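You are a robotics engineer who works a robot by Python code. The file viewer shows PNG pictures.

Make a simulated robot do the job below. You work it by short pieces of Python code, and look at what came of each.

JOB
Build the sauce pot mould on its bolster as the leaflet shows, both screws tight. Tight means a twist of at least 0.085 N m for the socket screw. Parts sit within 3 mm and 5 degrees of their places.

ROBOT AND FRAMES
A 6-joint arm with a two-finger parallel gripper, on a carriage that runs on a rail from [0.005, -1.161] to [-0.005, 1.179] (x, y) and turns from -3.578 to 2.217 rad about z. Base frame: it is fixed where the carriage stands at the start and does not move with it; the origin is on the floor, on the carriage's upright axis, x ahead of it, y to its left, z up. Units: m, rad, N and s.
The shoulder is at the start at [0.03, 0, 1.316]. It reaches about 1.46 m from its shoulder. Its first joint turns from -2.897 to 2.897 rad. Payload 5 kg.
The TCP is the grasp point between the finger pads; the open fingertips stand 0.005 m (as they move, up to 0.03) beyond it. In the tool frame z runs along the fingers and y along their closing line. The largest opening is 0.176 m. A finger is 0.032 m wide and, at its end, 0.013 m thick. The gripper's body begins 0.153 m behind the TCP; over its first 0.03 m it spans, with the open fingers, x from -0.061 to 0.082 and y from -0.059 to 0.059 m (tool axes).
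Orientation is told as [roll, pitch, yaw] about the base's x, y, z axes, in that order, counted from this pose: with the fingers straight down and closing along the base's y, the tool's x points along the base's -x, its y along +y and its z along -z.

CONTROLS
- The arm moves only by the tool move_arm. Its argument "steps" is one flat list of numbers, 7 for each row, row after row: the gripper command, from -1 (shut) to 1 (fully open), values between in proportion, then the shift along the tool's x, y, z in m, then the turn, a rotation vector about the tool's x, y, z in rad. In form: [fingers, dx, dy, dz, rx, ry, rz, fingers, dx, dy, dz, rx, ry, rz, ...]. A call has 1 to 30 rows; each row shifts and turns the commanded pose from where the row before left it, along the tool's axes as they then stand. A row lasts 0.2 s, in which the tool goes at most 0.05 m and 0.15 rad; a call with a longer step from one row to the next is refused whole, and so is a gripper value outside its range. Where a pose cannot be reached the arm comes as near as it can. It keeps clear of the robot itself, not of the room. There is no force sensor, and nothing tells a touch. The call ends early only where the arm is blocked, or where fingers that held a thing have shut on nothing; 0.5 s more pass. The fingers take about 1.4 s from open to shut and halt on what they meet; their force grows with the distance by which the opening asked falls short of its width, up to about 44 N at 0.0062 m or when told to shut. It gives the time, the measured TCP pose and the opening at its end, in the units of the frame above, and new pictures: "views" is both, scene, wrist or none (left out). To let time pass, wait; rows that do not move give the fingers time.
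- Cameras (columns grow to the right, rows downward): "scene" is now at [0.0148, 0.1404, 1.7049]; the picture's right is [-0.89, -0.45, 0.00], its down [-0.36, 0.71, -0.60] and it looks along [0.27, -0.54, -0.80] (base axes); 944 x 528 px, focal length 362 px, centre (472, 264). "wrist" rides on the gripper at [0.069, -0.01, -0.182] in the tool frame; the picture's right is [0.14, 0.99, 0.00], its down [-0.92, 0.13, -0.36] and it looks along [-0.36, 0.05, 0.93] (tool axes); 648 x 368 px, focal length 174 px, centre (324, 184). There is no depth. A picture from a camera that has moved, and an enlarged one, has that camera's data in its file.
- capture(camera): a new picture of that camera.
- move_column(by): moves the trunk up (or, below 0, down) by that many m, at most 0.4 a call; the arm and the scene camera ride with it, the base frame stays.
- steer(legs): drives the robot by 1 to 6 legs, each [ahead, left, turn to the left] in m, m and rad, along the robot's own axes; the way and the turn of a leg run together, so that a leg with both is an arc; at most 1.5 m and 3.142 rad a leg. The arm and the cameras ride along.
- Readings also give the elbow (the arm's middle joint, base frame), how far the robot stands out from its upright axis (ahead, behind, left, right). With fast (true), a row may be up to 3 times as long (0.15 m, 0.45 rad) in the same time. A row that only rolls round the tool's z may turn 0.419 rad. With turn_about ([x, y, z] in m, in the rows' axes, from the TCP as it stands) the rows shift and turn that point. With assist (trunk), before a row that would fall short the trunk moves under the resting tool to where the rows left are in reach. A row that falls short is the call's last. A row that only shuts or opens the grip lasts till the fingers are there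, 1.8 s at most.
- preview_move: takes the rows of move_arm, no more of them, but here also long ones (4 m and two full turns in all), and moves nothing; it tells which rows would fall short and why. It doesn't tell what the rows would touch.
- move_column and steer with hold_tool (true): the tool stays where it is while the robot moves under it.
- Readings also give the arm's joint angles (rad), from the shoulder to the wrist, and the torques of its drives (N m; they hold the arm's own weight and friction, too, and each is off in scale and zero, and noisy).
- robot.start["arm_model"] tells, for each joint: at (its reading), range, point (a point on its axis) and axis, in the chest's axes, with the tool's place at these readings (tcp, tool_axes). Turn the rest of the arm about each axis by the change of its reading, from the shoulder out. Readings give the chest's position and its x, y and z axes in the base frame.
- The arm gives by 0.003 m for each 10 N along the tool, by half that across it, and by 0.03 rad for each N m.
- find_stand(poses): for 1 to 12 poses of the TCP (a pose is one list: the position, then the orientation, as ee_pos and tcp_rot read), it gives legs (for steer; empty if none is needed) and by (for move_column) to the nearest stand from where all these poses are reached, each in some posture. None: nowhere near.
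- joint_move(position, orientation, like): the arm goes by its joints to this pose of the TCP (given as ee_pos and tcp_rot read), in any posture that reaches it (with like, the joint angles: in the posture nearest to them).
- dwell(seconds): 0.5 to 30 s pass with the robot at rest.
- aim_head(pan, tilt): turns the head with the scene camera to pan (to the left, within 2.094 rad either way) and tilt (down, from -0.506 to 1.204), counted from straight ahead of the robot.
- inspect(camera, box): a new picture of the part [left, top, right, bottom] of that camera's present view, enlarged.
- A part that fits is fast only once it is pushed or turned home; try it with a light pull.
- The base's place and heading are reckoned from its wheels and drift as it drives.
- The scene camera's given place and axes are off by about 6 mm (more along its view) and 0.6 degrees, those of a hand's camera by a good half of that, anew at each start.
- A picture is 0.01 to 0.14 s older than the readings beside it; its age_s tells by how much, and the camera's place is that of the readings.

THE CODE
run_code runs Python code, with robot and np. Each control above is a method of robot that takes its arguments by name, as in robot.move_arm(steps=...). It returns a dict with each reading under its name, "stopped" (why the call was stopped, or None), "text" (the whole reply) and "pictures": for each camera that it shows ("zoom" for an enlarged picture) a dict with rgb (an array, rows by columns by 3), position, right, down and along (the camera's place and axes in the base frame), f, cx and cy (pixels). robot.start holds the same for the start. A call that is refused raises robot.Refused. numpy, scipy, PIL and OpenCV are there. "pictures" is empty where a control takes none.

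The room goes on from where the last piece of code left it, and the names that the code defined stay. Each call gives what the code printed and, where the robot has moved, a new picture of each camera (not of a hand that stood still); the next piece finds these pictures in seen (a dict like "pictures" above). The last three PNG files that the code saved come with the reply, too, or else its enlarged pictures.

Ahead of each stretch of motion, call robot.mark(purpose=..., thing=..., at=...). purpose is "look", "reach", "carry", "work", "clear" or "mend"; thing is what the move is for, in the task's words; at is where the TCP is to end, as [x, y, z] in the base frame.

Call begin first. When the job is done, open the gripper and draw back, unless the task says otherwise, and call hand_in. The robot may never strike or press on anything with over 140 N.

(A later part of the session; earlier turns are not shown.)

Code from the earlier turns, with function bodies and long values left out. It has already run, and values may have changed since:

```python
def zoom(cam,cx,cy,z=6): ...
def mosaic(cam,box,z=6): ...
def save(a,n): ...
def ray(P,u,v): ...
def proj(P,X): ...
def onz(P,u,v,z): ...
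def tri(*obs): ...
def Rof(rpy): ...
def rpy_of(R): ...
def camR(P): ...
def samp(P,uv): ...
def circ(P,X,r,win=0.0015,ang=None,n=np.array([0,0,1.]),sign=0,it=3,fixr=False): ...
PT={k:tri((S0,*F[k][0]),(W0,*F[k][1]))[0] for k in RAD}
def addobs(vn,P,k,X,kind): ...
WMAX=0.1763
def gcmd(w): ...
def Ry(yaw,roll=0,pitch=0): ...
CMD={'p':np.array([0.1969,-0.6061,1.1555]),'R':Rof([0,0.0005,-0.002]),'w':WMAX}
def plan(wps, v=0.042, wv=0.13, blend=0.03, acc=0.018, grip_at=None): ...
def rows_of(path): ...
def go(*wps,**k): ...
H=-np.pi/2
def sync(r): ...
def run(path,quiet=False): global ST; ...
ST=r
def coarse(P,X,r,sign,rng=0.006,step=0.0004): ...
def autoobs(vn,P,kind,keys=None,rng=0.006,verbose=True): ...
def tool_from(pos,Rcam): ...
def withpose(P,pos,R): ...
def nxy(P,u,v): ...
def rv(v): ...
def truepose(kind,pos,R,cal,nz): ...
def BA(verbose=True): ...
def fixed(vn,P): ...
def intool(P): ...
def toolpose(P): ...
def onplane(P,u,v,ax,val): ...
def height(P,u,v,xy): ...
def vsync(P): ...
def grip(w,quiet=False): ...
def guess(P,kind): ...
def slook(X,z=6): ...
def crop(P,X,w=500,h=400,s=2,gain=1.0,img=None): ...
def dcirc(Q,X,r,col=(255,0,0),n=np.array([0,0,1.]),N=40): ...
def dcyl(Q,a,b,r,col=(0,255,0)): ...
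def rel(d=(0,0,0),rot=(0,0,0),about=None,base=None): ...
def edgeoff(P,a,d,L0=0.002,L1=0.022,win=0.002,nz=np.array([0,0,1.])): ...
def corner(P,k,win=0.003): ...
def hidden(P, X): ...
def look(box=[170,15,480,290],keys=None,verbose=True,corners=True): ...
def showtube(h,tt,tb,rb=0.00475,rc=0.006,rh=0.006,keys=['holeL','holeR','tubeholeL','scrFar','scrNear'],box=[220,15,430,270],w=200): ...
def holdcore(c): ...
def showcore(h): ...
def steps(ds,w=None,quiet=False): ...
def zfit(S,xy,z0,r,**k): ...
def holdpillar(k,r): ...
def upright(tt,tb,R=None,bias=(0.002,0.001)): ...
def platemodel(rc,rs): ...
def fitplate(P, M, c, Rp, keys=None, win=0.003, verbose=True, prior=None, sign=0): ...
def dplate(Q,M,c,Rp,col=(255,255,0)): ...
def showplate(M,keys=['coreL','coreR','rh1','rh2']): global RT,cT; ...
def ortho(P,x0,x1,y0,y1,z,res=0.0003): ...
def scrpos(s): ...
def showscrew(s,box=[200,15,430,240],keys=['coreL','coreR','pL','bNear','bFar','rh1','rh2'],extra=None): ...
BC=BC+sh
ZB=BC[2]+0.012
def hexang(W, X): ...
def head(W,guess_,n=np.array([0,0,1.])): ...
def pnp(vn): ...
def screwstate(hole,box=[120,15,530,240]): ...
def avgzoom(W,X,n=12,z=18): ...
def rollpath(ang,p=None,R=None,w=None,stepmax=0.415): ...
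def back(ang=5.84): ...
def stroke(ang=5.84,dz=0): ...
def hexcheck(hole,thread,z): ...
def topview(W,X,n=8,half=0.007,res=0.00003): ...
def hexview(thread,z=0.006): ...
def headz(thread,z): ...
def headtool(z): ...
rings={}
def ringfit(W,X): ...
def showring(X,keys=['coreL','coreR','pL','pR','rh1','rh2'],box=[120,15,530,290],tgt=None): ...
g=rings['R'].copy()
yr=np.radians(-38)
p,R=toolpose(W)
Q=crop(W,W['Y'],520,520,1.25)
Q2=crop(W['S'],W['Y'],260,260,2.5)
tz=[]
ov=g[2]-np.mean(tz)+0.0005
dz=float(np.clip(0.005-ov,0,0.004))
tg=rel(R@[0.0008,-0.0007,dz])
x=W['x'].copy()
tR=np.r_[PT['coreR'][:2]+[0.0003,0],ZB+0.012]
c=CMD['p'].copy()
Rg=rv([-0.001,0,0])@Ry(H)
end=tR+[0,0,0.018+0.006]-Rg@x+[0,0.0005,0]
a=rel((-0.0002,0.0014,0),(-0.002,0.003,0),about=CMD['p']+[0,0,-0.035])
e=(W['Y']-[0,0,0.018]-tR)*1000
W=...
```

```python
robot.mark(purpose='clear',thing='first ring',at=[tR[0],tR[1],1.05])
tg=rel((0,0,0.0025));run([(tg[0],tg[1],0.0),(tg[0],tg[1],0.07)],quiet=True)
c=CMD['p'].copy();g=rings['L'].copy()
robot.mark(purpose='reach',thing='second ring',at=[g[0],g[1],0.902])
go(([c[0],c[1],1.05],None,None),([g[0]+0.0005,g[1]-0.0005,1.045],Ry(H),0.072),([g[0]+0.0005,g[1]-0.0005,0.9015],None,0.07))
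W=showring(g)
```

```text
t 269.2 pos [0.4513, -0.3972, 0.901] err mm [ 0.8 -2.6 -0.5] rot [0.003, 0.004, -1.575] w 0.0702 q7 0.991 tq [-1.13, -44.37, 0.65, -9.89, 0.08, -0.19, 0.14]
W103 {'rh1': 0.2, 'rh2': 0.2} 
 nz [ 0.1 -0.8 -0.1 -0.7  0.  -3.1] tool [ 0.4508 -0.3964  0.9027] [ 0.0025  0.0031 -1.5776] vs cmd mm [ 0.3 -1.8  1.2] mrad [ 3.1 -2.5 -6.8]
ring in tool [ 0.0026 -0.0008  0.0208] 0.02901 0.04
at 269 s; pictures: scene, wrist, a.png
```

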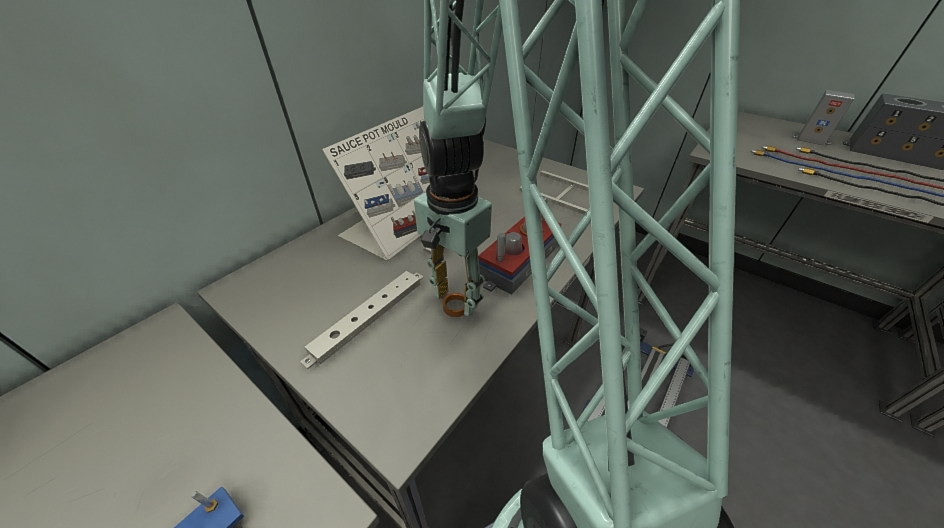

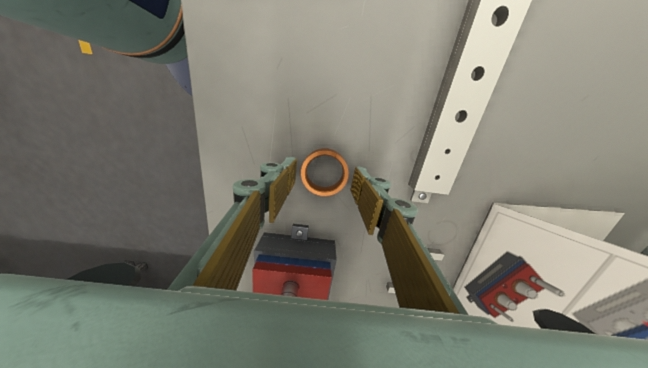

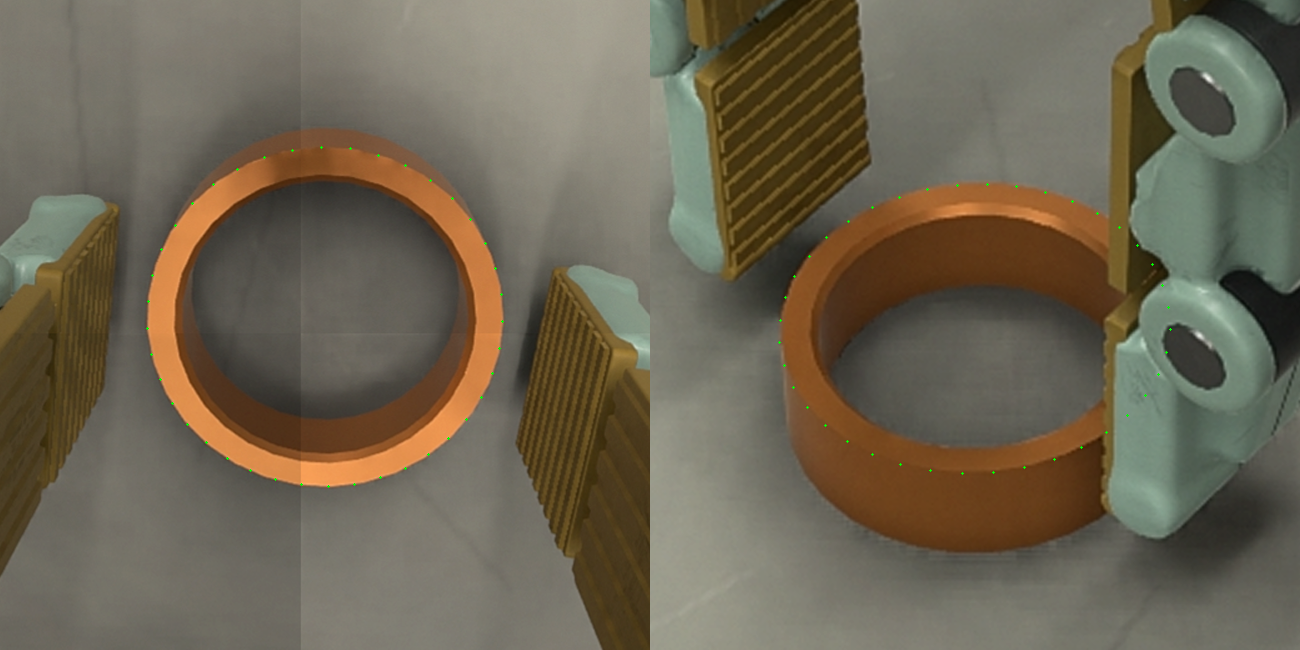

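```python
p,R=toolpose(W)
tg=rel(R@[0.0018,-0.0002,0.0007]);run([(tg[0],tg[1],0.067),(tg[0],tg[1],0.0)])
W=showring(g);x=W['x'].copy()
assert abs(ST['width']-0.058)<0.002 and x[2]<0.0215
tL=np.r_[PT['coreL'][:2]+[0.0003,0],ZB+0.012];c=CMD['p'].copy()
Rg=Ry(H);end=tL-Rg@x+[-0.0002,0.0016,0]
robot.mark(purpose='carry',thing='second ring',at=[tL[0],tL[1],0.954])
go(([c[0],c[1],0.95],None,None),([c[0]-0.005,c[1]-0.04,1.065],None,None),([end[0],end[1],1.065],Rg,None),([end[0],end[1],1.0],None,None),blend=0.025)
W=showring(x,tgt=tL);e=(W['Y']-[0,0,0.018]-tL)*1000
assert np.hypot(e[0],e[1])<3.5
dx,dy=-e[0]*0.7,-e[1]*0.7;z=e[2]
steps([(dx,dy,-6),(dx,dy,-15),(dx,dy,-24),(dx,dy,-z+5),(dx,dy,-z+1.8)])
W=showring(x,tgt=tL);e=(W['Y']-[0,0,0.018]-tL)*1000
if np.hypot(e[0],e[1])<0.9 and e[2]>0:
    dx,dy=-e[0]*0.8,-e[1]*0.8;z=e[2]
    steps([(dx,dy,-z*0.5),(dx,dy,-z-2),(dx,dy,-z-6),(dx,dy,-z-10.5),(dx,dy,-z-14)])
    W=showring(x,tgt=tL)
```

```text
t 270.3 pos [0.4501, -0.3942, 0.9019] err mm [-0.2 -1.4  1.1] rot [0.003, 0.002, -1.575] w 0.0566 q7 0.997 tq [-0.3, -43.45, 0.98, -10.04, -0.08, -0.17, 0.17]
W104 {'rh1': 0.1, 'rh2': 0.1} 
 nz [-0.   0.   0.2  0.  -0.2 -0.4] tool [ 0.4514 -0.3949  0.9016] [ 0.0029  0.0019 -1.5742] vs cmd mm [ 1.1 -2.1  0.8] mrad [ 1.9 -2.9 -3.4]
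ring in tool [ 0.0006 -0.0007  0.0198] 0.02904 0.04
t 273.3 pos [0.4285, -0.5847, 0.9989] err mm [ 1.  -1.1 -1.1] rot [0.002, 0.001, -1.573] w 0.0566 q7 0.714 tq [0.21, -46.92, 0.35, -16.41, -0.06, -0.26, 0.24]
W105 {'coreL': 0.5, 'coreR': 0.6, 'pL': 1.4, 'rh1': 0.1, 'rLF': 0.3, 'rLN': 0.5, 'rRN': 0.4, 'rRF': 0.2} 
 nz [-2.   0.   1.1 -1.3 -5.5 -0.8] tool [ 0.4284 -0.5849  0.9996] [ 0.0068 -0.0006 -1.5728] vs cmd mm [ 0.9 -1.3 -0.4] mrad [-0.6 -6.8 -2. ]
ring in tool [ 0.0006 -0.0006  0.0198] 0.02904 0.04
ring bottom - hole rim mm [ 0.9  0.2 34. ]
t 274.7 pos [0.4275, -0.5843, 0.9671] err mm [ 0.6 -0.6 -0.7] rot [-0.001, 0.004, -1.573] w 0.0566 q7 0.71 tq [0.7, -48.67, 1.2, -15.48, -0.18, -0.42, 0.09]
W106 {'coreL': 0.5, 'coreR': 0.8, 'pL': 1.5, 'rLF': 0.4, 'rLN': 0.3, 'rRN': 0.5, 'rRF': 0.4} 
 nz [-1.9  1.3  0.9 -2.  -3.8  1.6] tool [ 0.428  -0.5857  0.9679] [ 0.0056  0.0005 -1.573 ] vs cmd mm [ 1.1 -2.   0.1] mrad [ 0.5 -5.6 -2.2]
ring in tool [ 0.0006 -0.0007  0.0198] 0.02904 0.04
ring bottom - hole rim mm [ 0.4 -0.5  2.2]
t 275.8 pos [0.4276, -0.5835, 0.9549] err mm [ 1.  -0.2  3.3] rot [0.001, 0.002, -1.573] w 0.0566 q7 0.712 tq [-0.73, -44.71, 1.81, -12.02, -0.02, 0.25, 0.16]
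W107 {'coreL': 0.2, 'coreR': 0.1, 'pL': 1.5, 'rLF': 0.4, 'rLN': 0.4} 
 nz [-1.9  0.5 -0.1 -0.8 -3.7  0. ] tool [ 0.4274 -0.5851  0.9534] [ 0.0051 -0.0006 -1.5743] vs cmd mm [ 0.8 -1.8  1.8] mrad [-0.6 -5.1 -3.5]
ring in tool [ 0.0006 -0.0006  0.0198] 0.02905 0.04
ring bottom - hole rim mm [ -0.2   0.  -12.3]
at 276 s; pictures: scene, wrist, a.png
```

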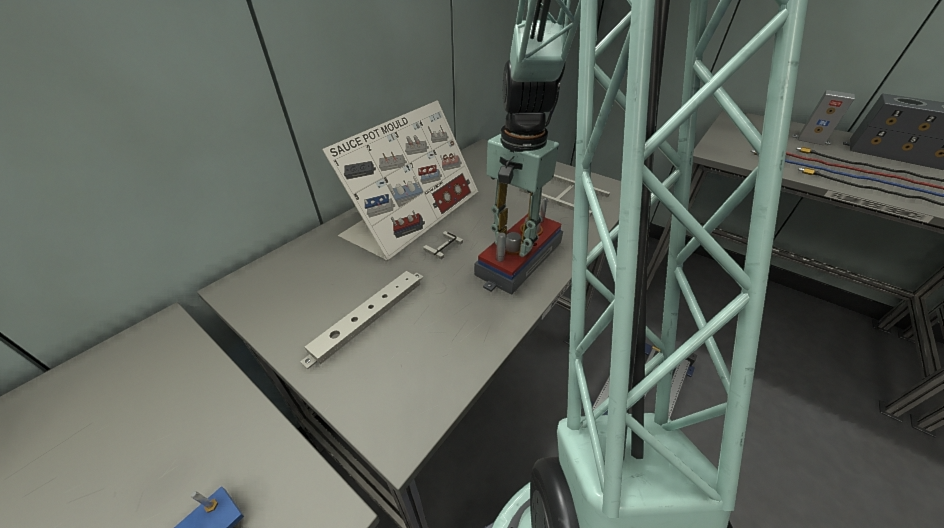

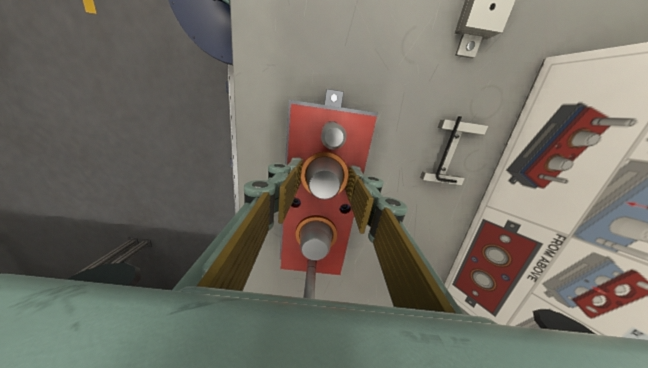

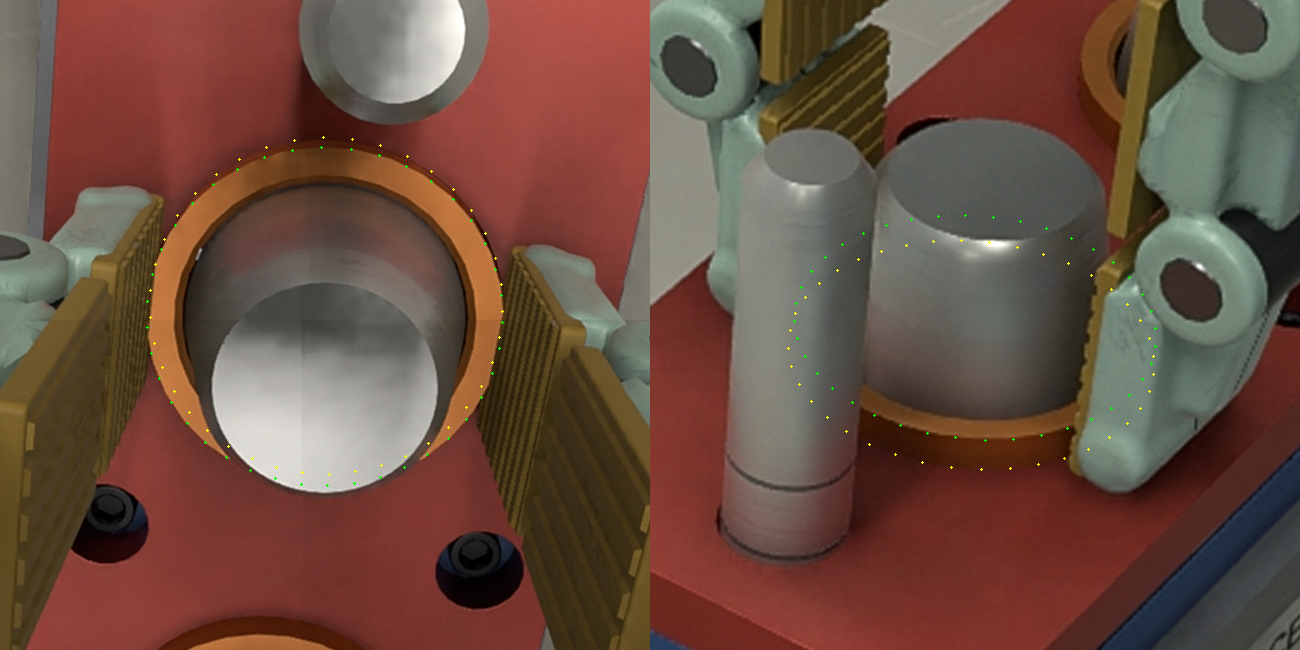

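```python
robot.mark(purpose='clear',thing='second ring',at=[0.40,-0.60,1.16])
tg=rel((0,0,0.0025));run([(tg[0],tg[1],0.0),(tg[0],tg[1],0.072)],quiet=True)
c=CMD['p'].copy()
go(([c[0],c[1],1.06],None,0.12),([0.40,-0.60,1.16],None,WMAX))
S=slook(BC+[0,0,0.03],z=5)
for k,r_ in (('pL',0.0071),('pR',0.0041),('coreL',0.016),('coreR',0.016)): print(k,zfit(S,PT[k],PT[k][2],r_,win=0.002),round(PT[k][2],4))
for t in (tL,tR): print('ring',zfit(S,t,ZB+0.018,0.029,ang=(120,220),fixr=True),round(ZB+0.018,4))
save(crop(S,BC+[0,0,0.02],500,480,2,1.35)['rgb'],'a.png')
W=look(box=[220,100,480,260],keys=['coreL','coreR','pL','pR','rh1','rh2'])
save(crop(W,BC+[0.04,0,0.03],700,700,1.4,1.2)['rgb'],'b.png')
save(np.hstack([topview(W,np.r_[PT[k][:2],ZB+0.0057]) for k in('scrNear','scrFar')]),'c.png')
```

```text
t 278.4 pos [0.3987, -0.6019, 1.162] err mm [-1.3 -1.9  2. ] rot [0.006, 0.003, -1.573] w 0.1759 q7 0.653 tq [0.1, -40.07, 1.11, -20.91, -0.05, 0.12, 0.29]
pL (np.float64(0.9992), array([0.04, 0.02]), np.float64(0.00701), 0.09) 0.9993
pR (np.float64(0.9996), array([0.23, 0.1 ]), np.float64(0.00464), 0.17) 0.9993
coreL (np.float64(0.9631), array([0.07, 0.04]), np.float64(0.01608), 0.1) 0.963
coreR (np.float64(0.963), array([0.1 , 0.05]), np.float64(0.01603), 0.07) 0.963
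ring (np.float64(0.9335), array([-0.09, -0.05]), 0.029, 0.07) 0.9339
ring (np.float64(0.9338), array([0.29, 0.14]), 0.029, 0.11) 0.9339
W108 {'coreL': 0.6, 'coreR': 0.6, 'pL': 1.5, 'pR': 1.3, 'rLF': 0.1, 'rLN': 1.5, 'rRN': 0.8, 'rRF': 0.1} 
 nz [-0.9 -0.1 -0.  -2.9 -4.3  1. ] tool [ 0.3998 -0.603   1.1619] [ 0.0109 -0.0011 -1.5728] vs cmd mm [-0.2 -3.   1.9] mrad [ -1.1 -10.9  -2. ]
at 278 s; pictures: scene, wrist, a.png, b.png, c.png
```

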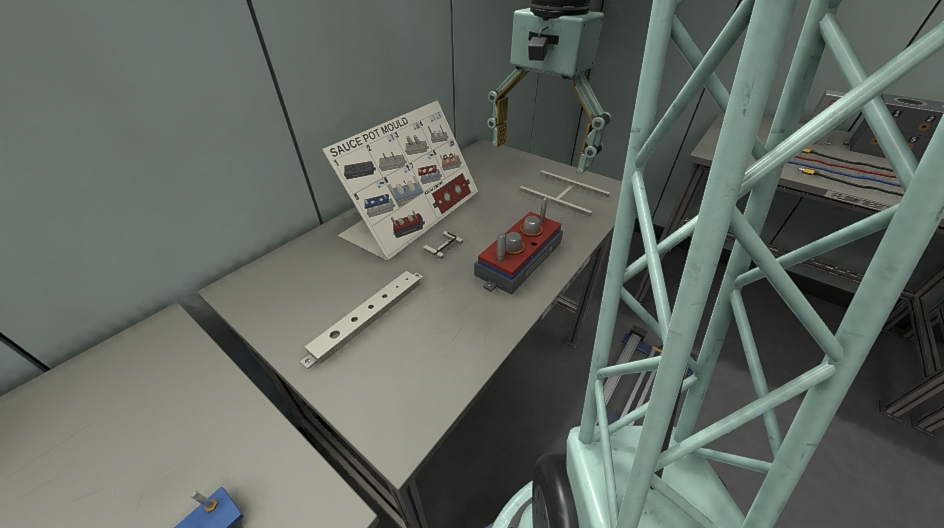

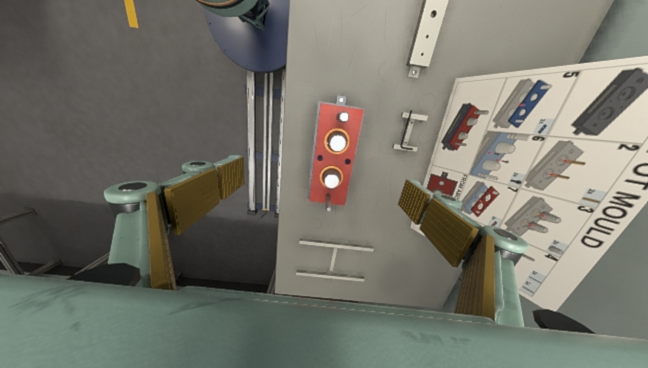

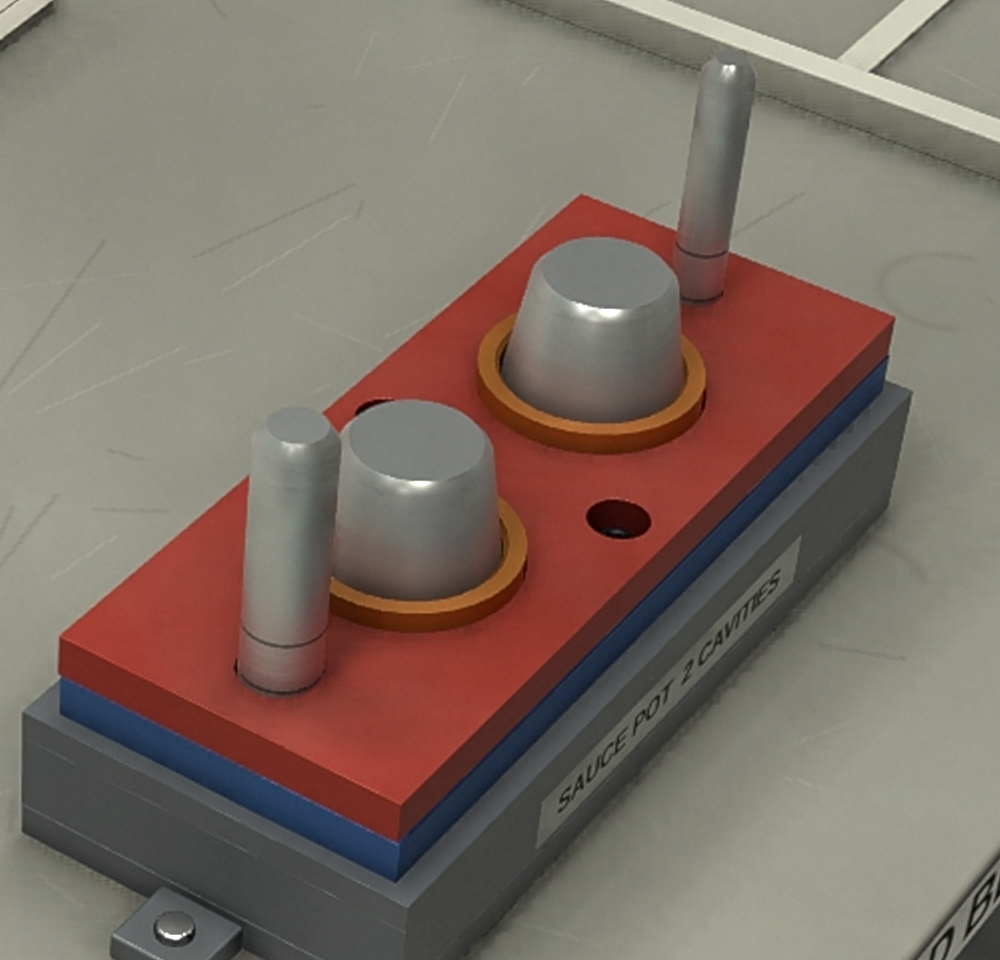

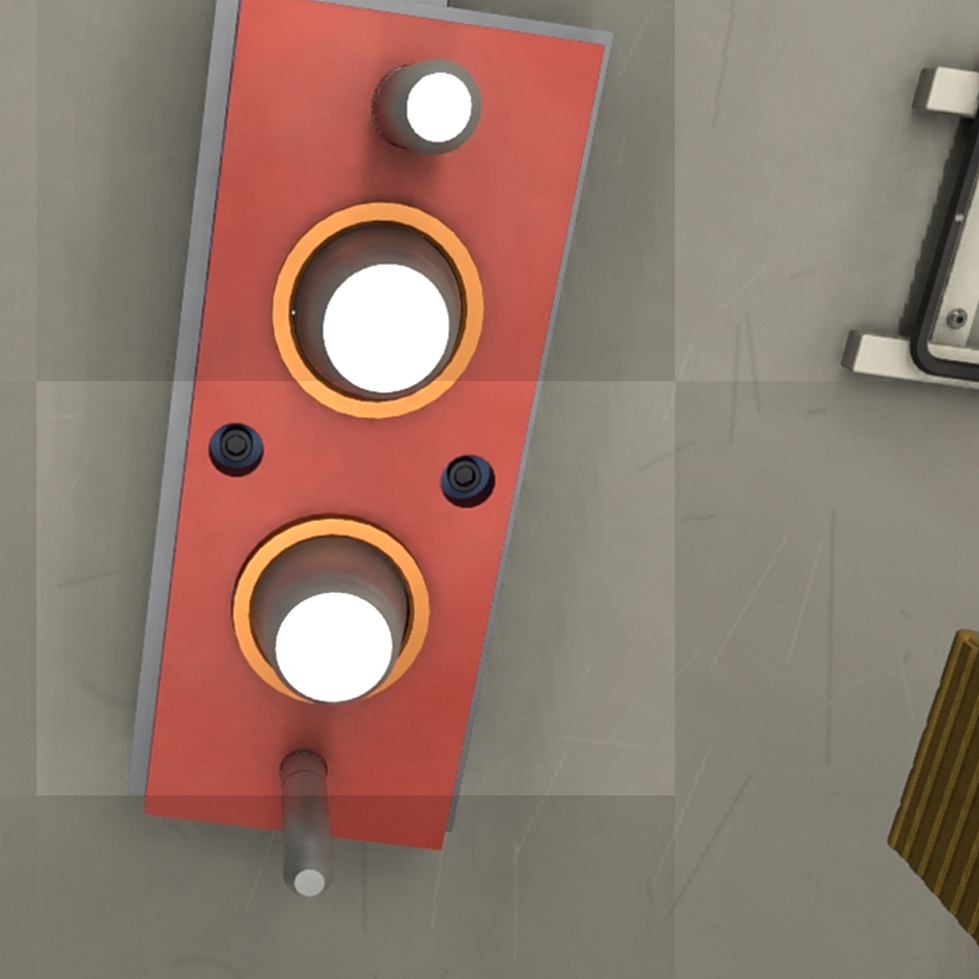

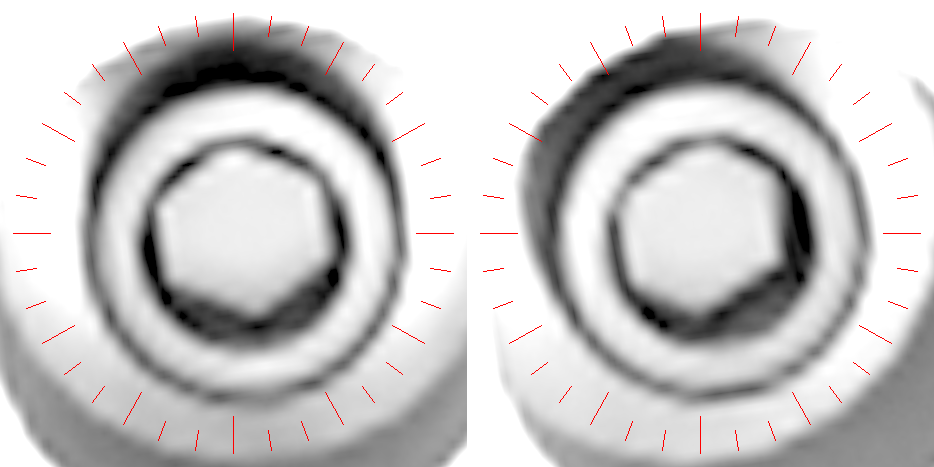

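Request:
hand_in()

```text
Handed in.
```

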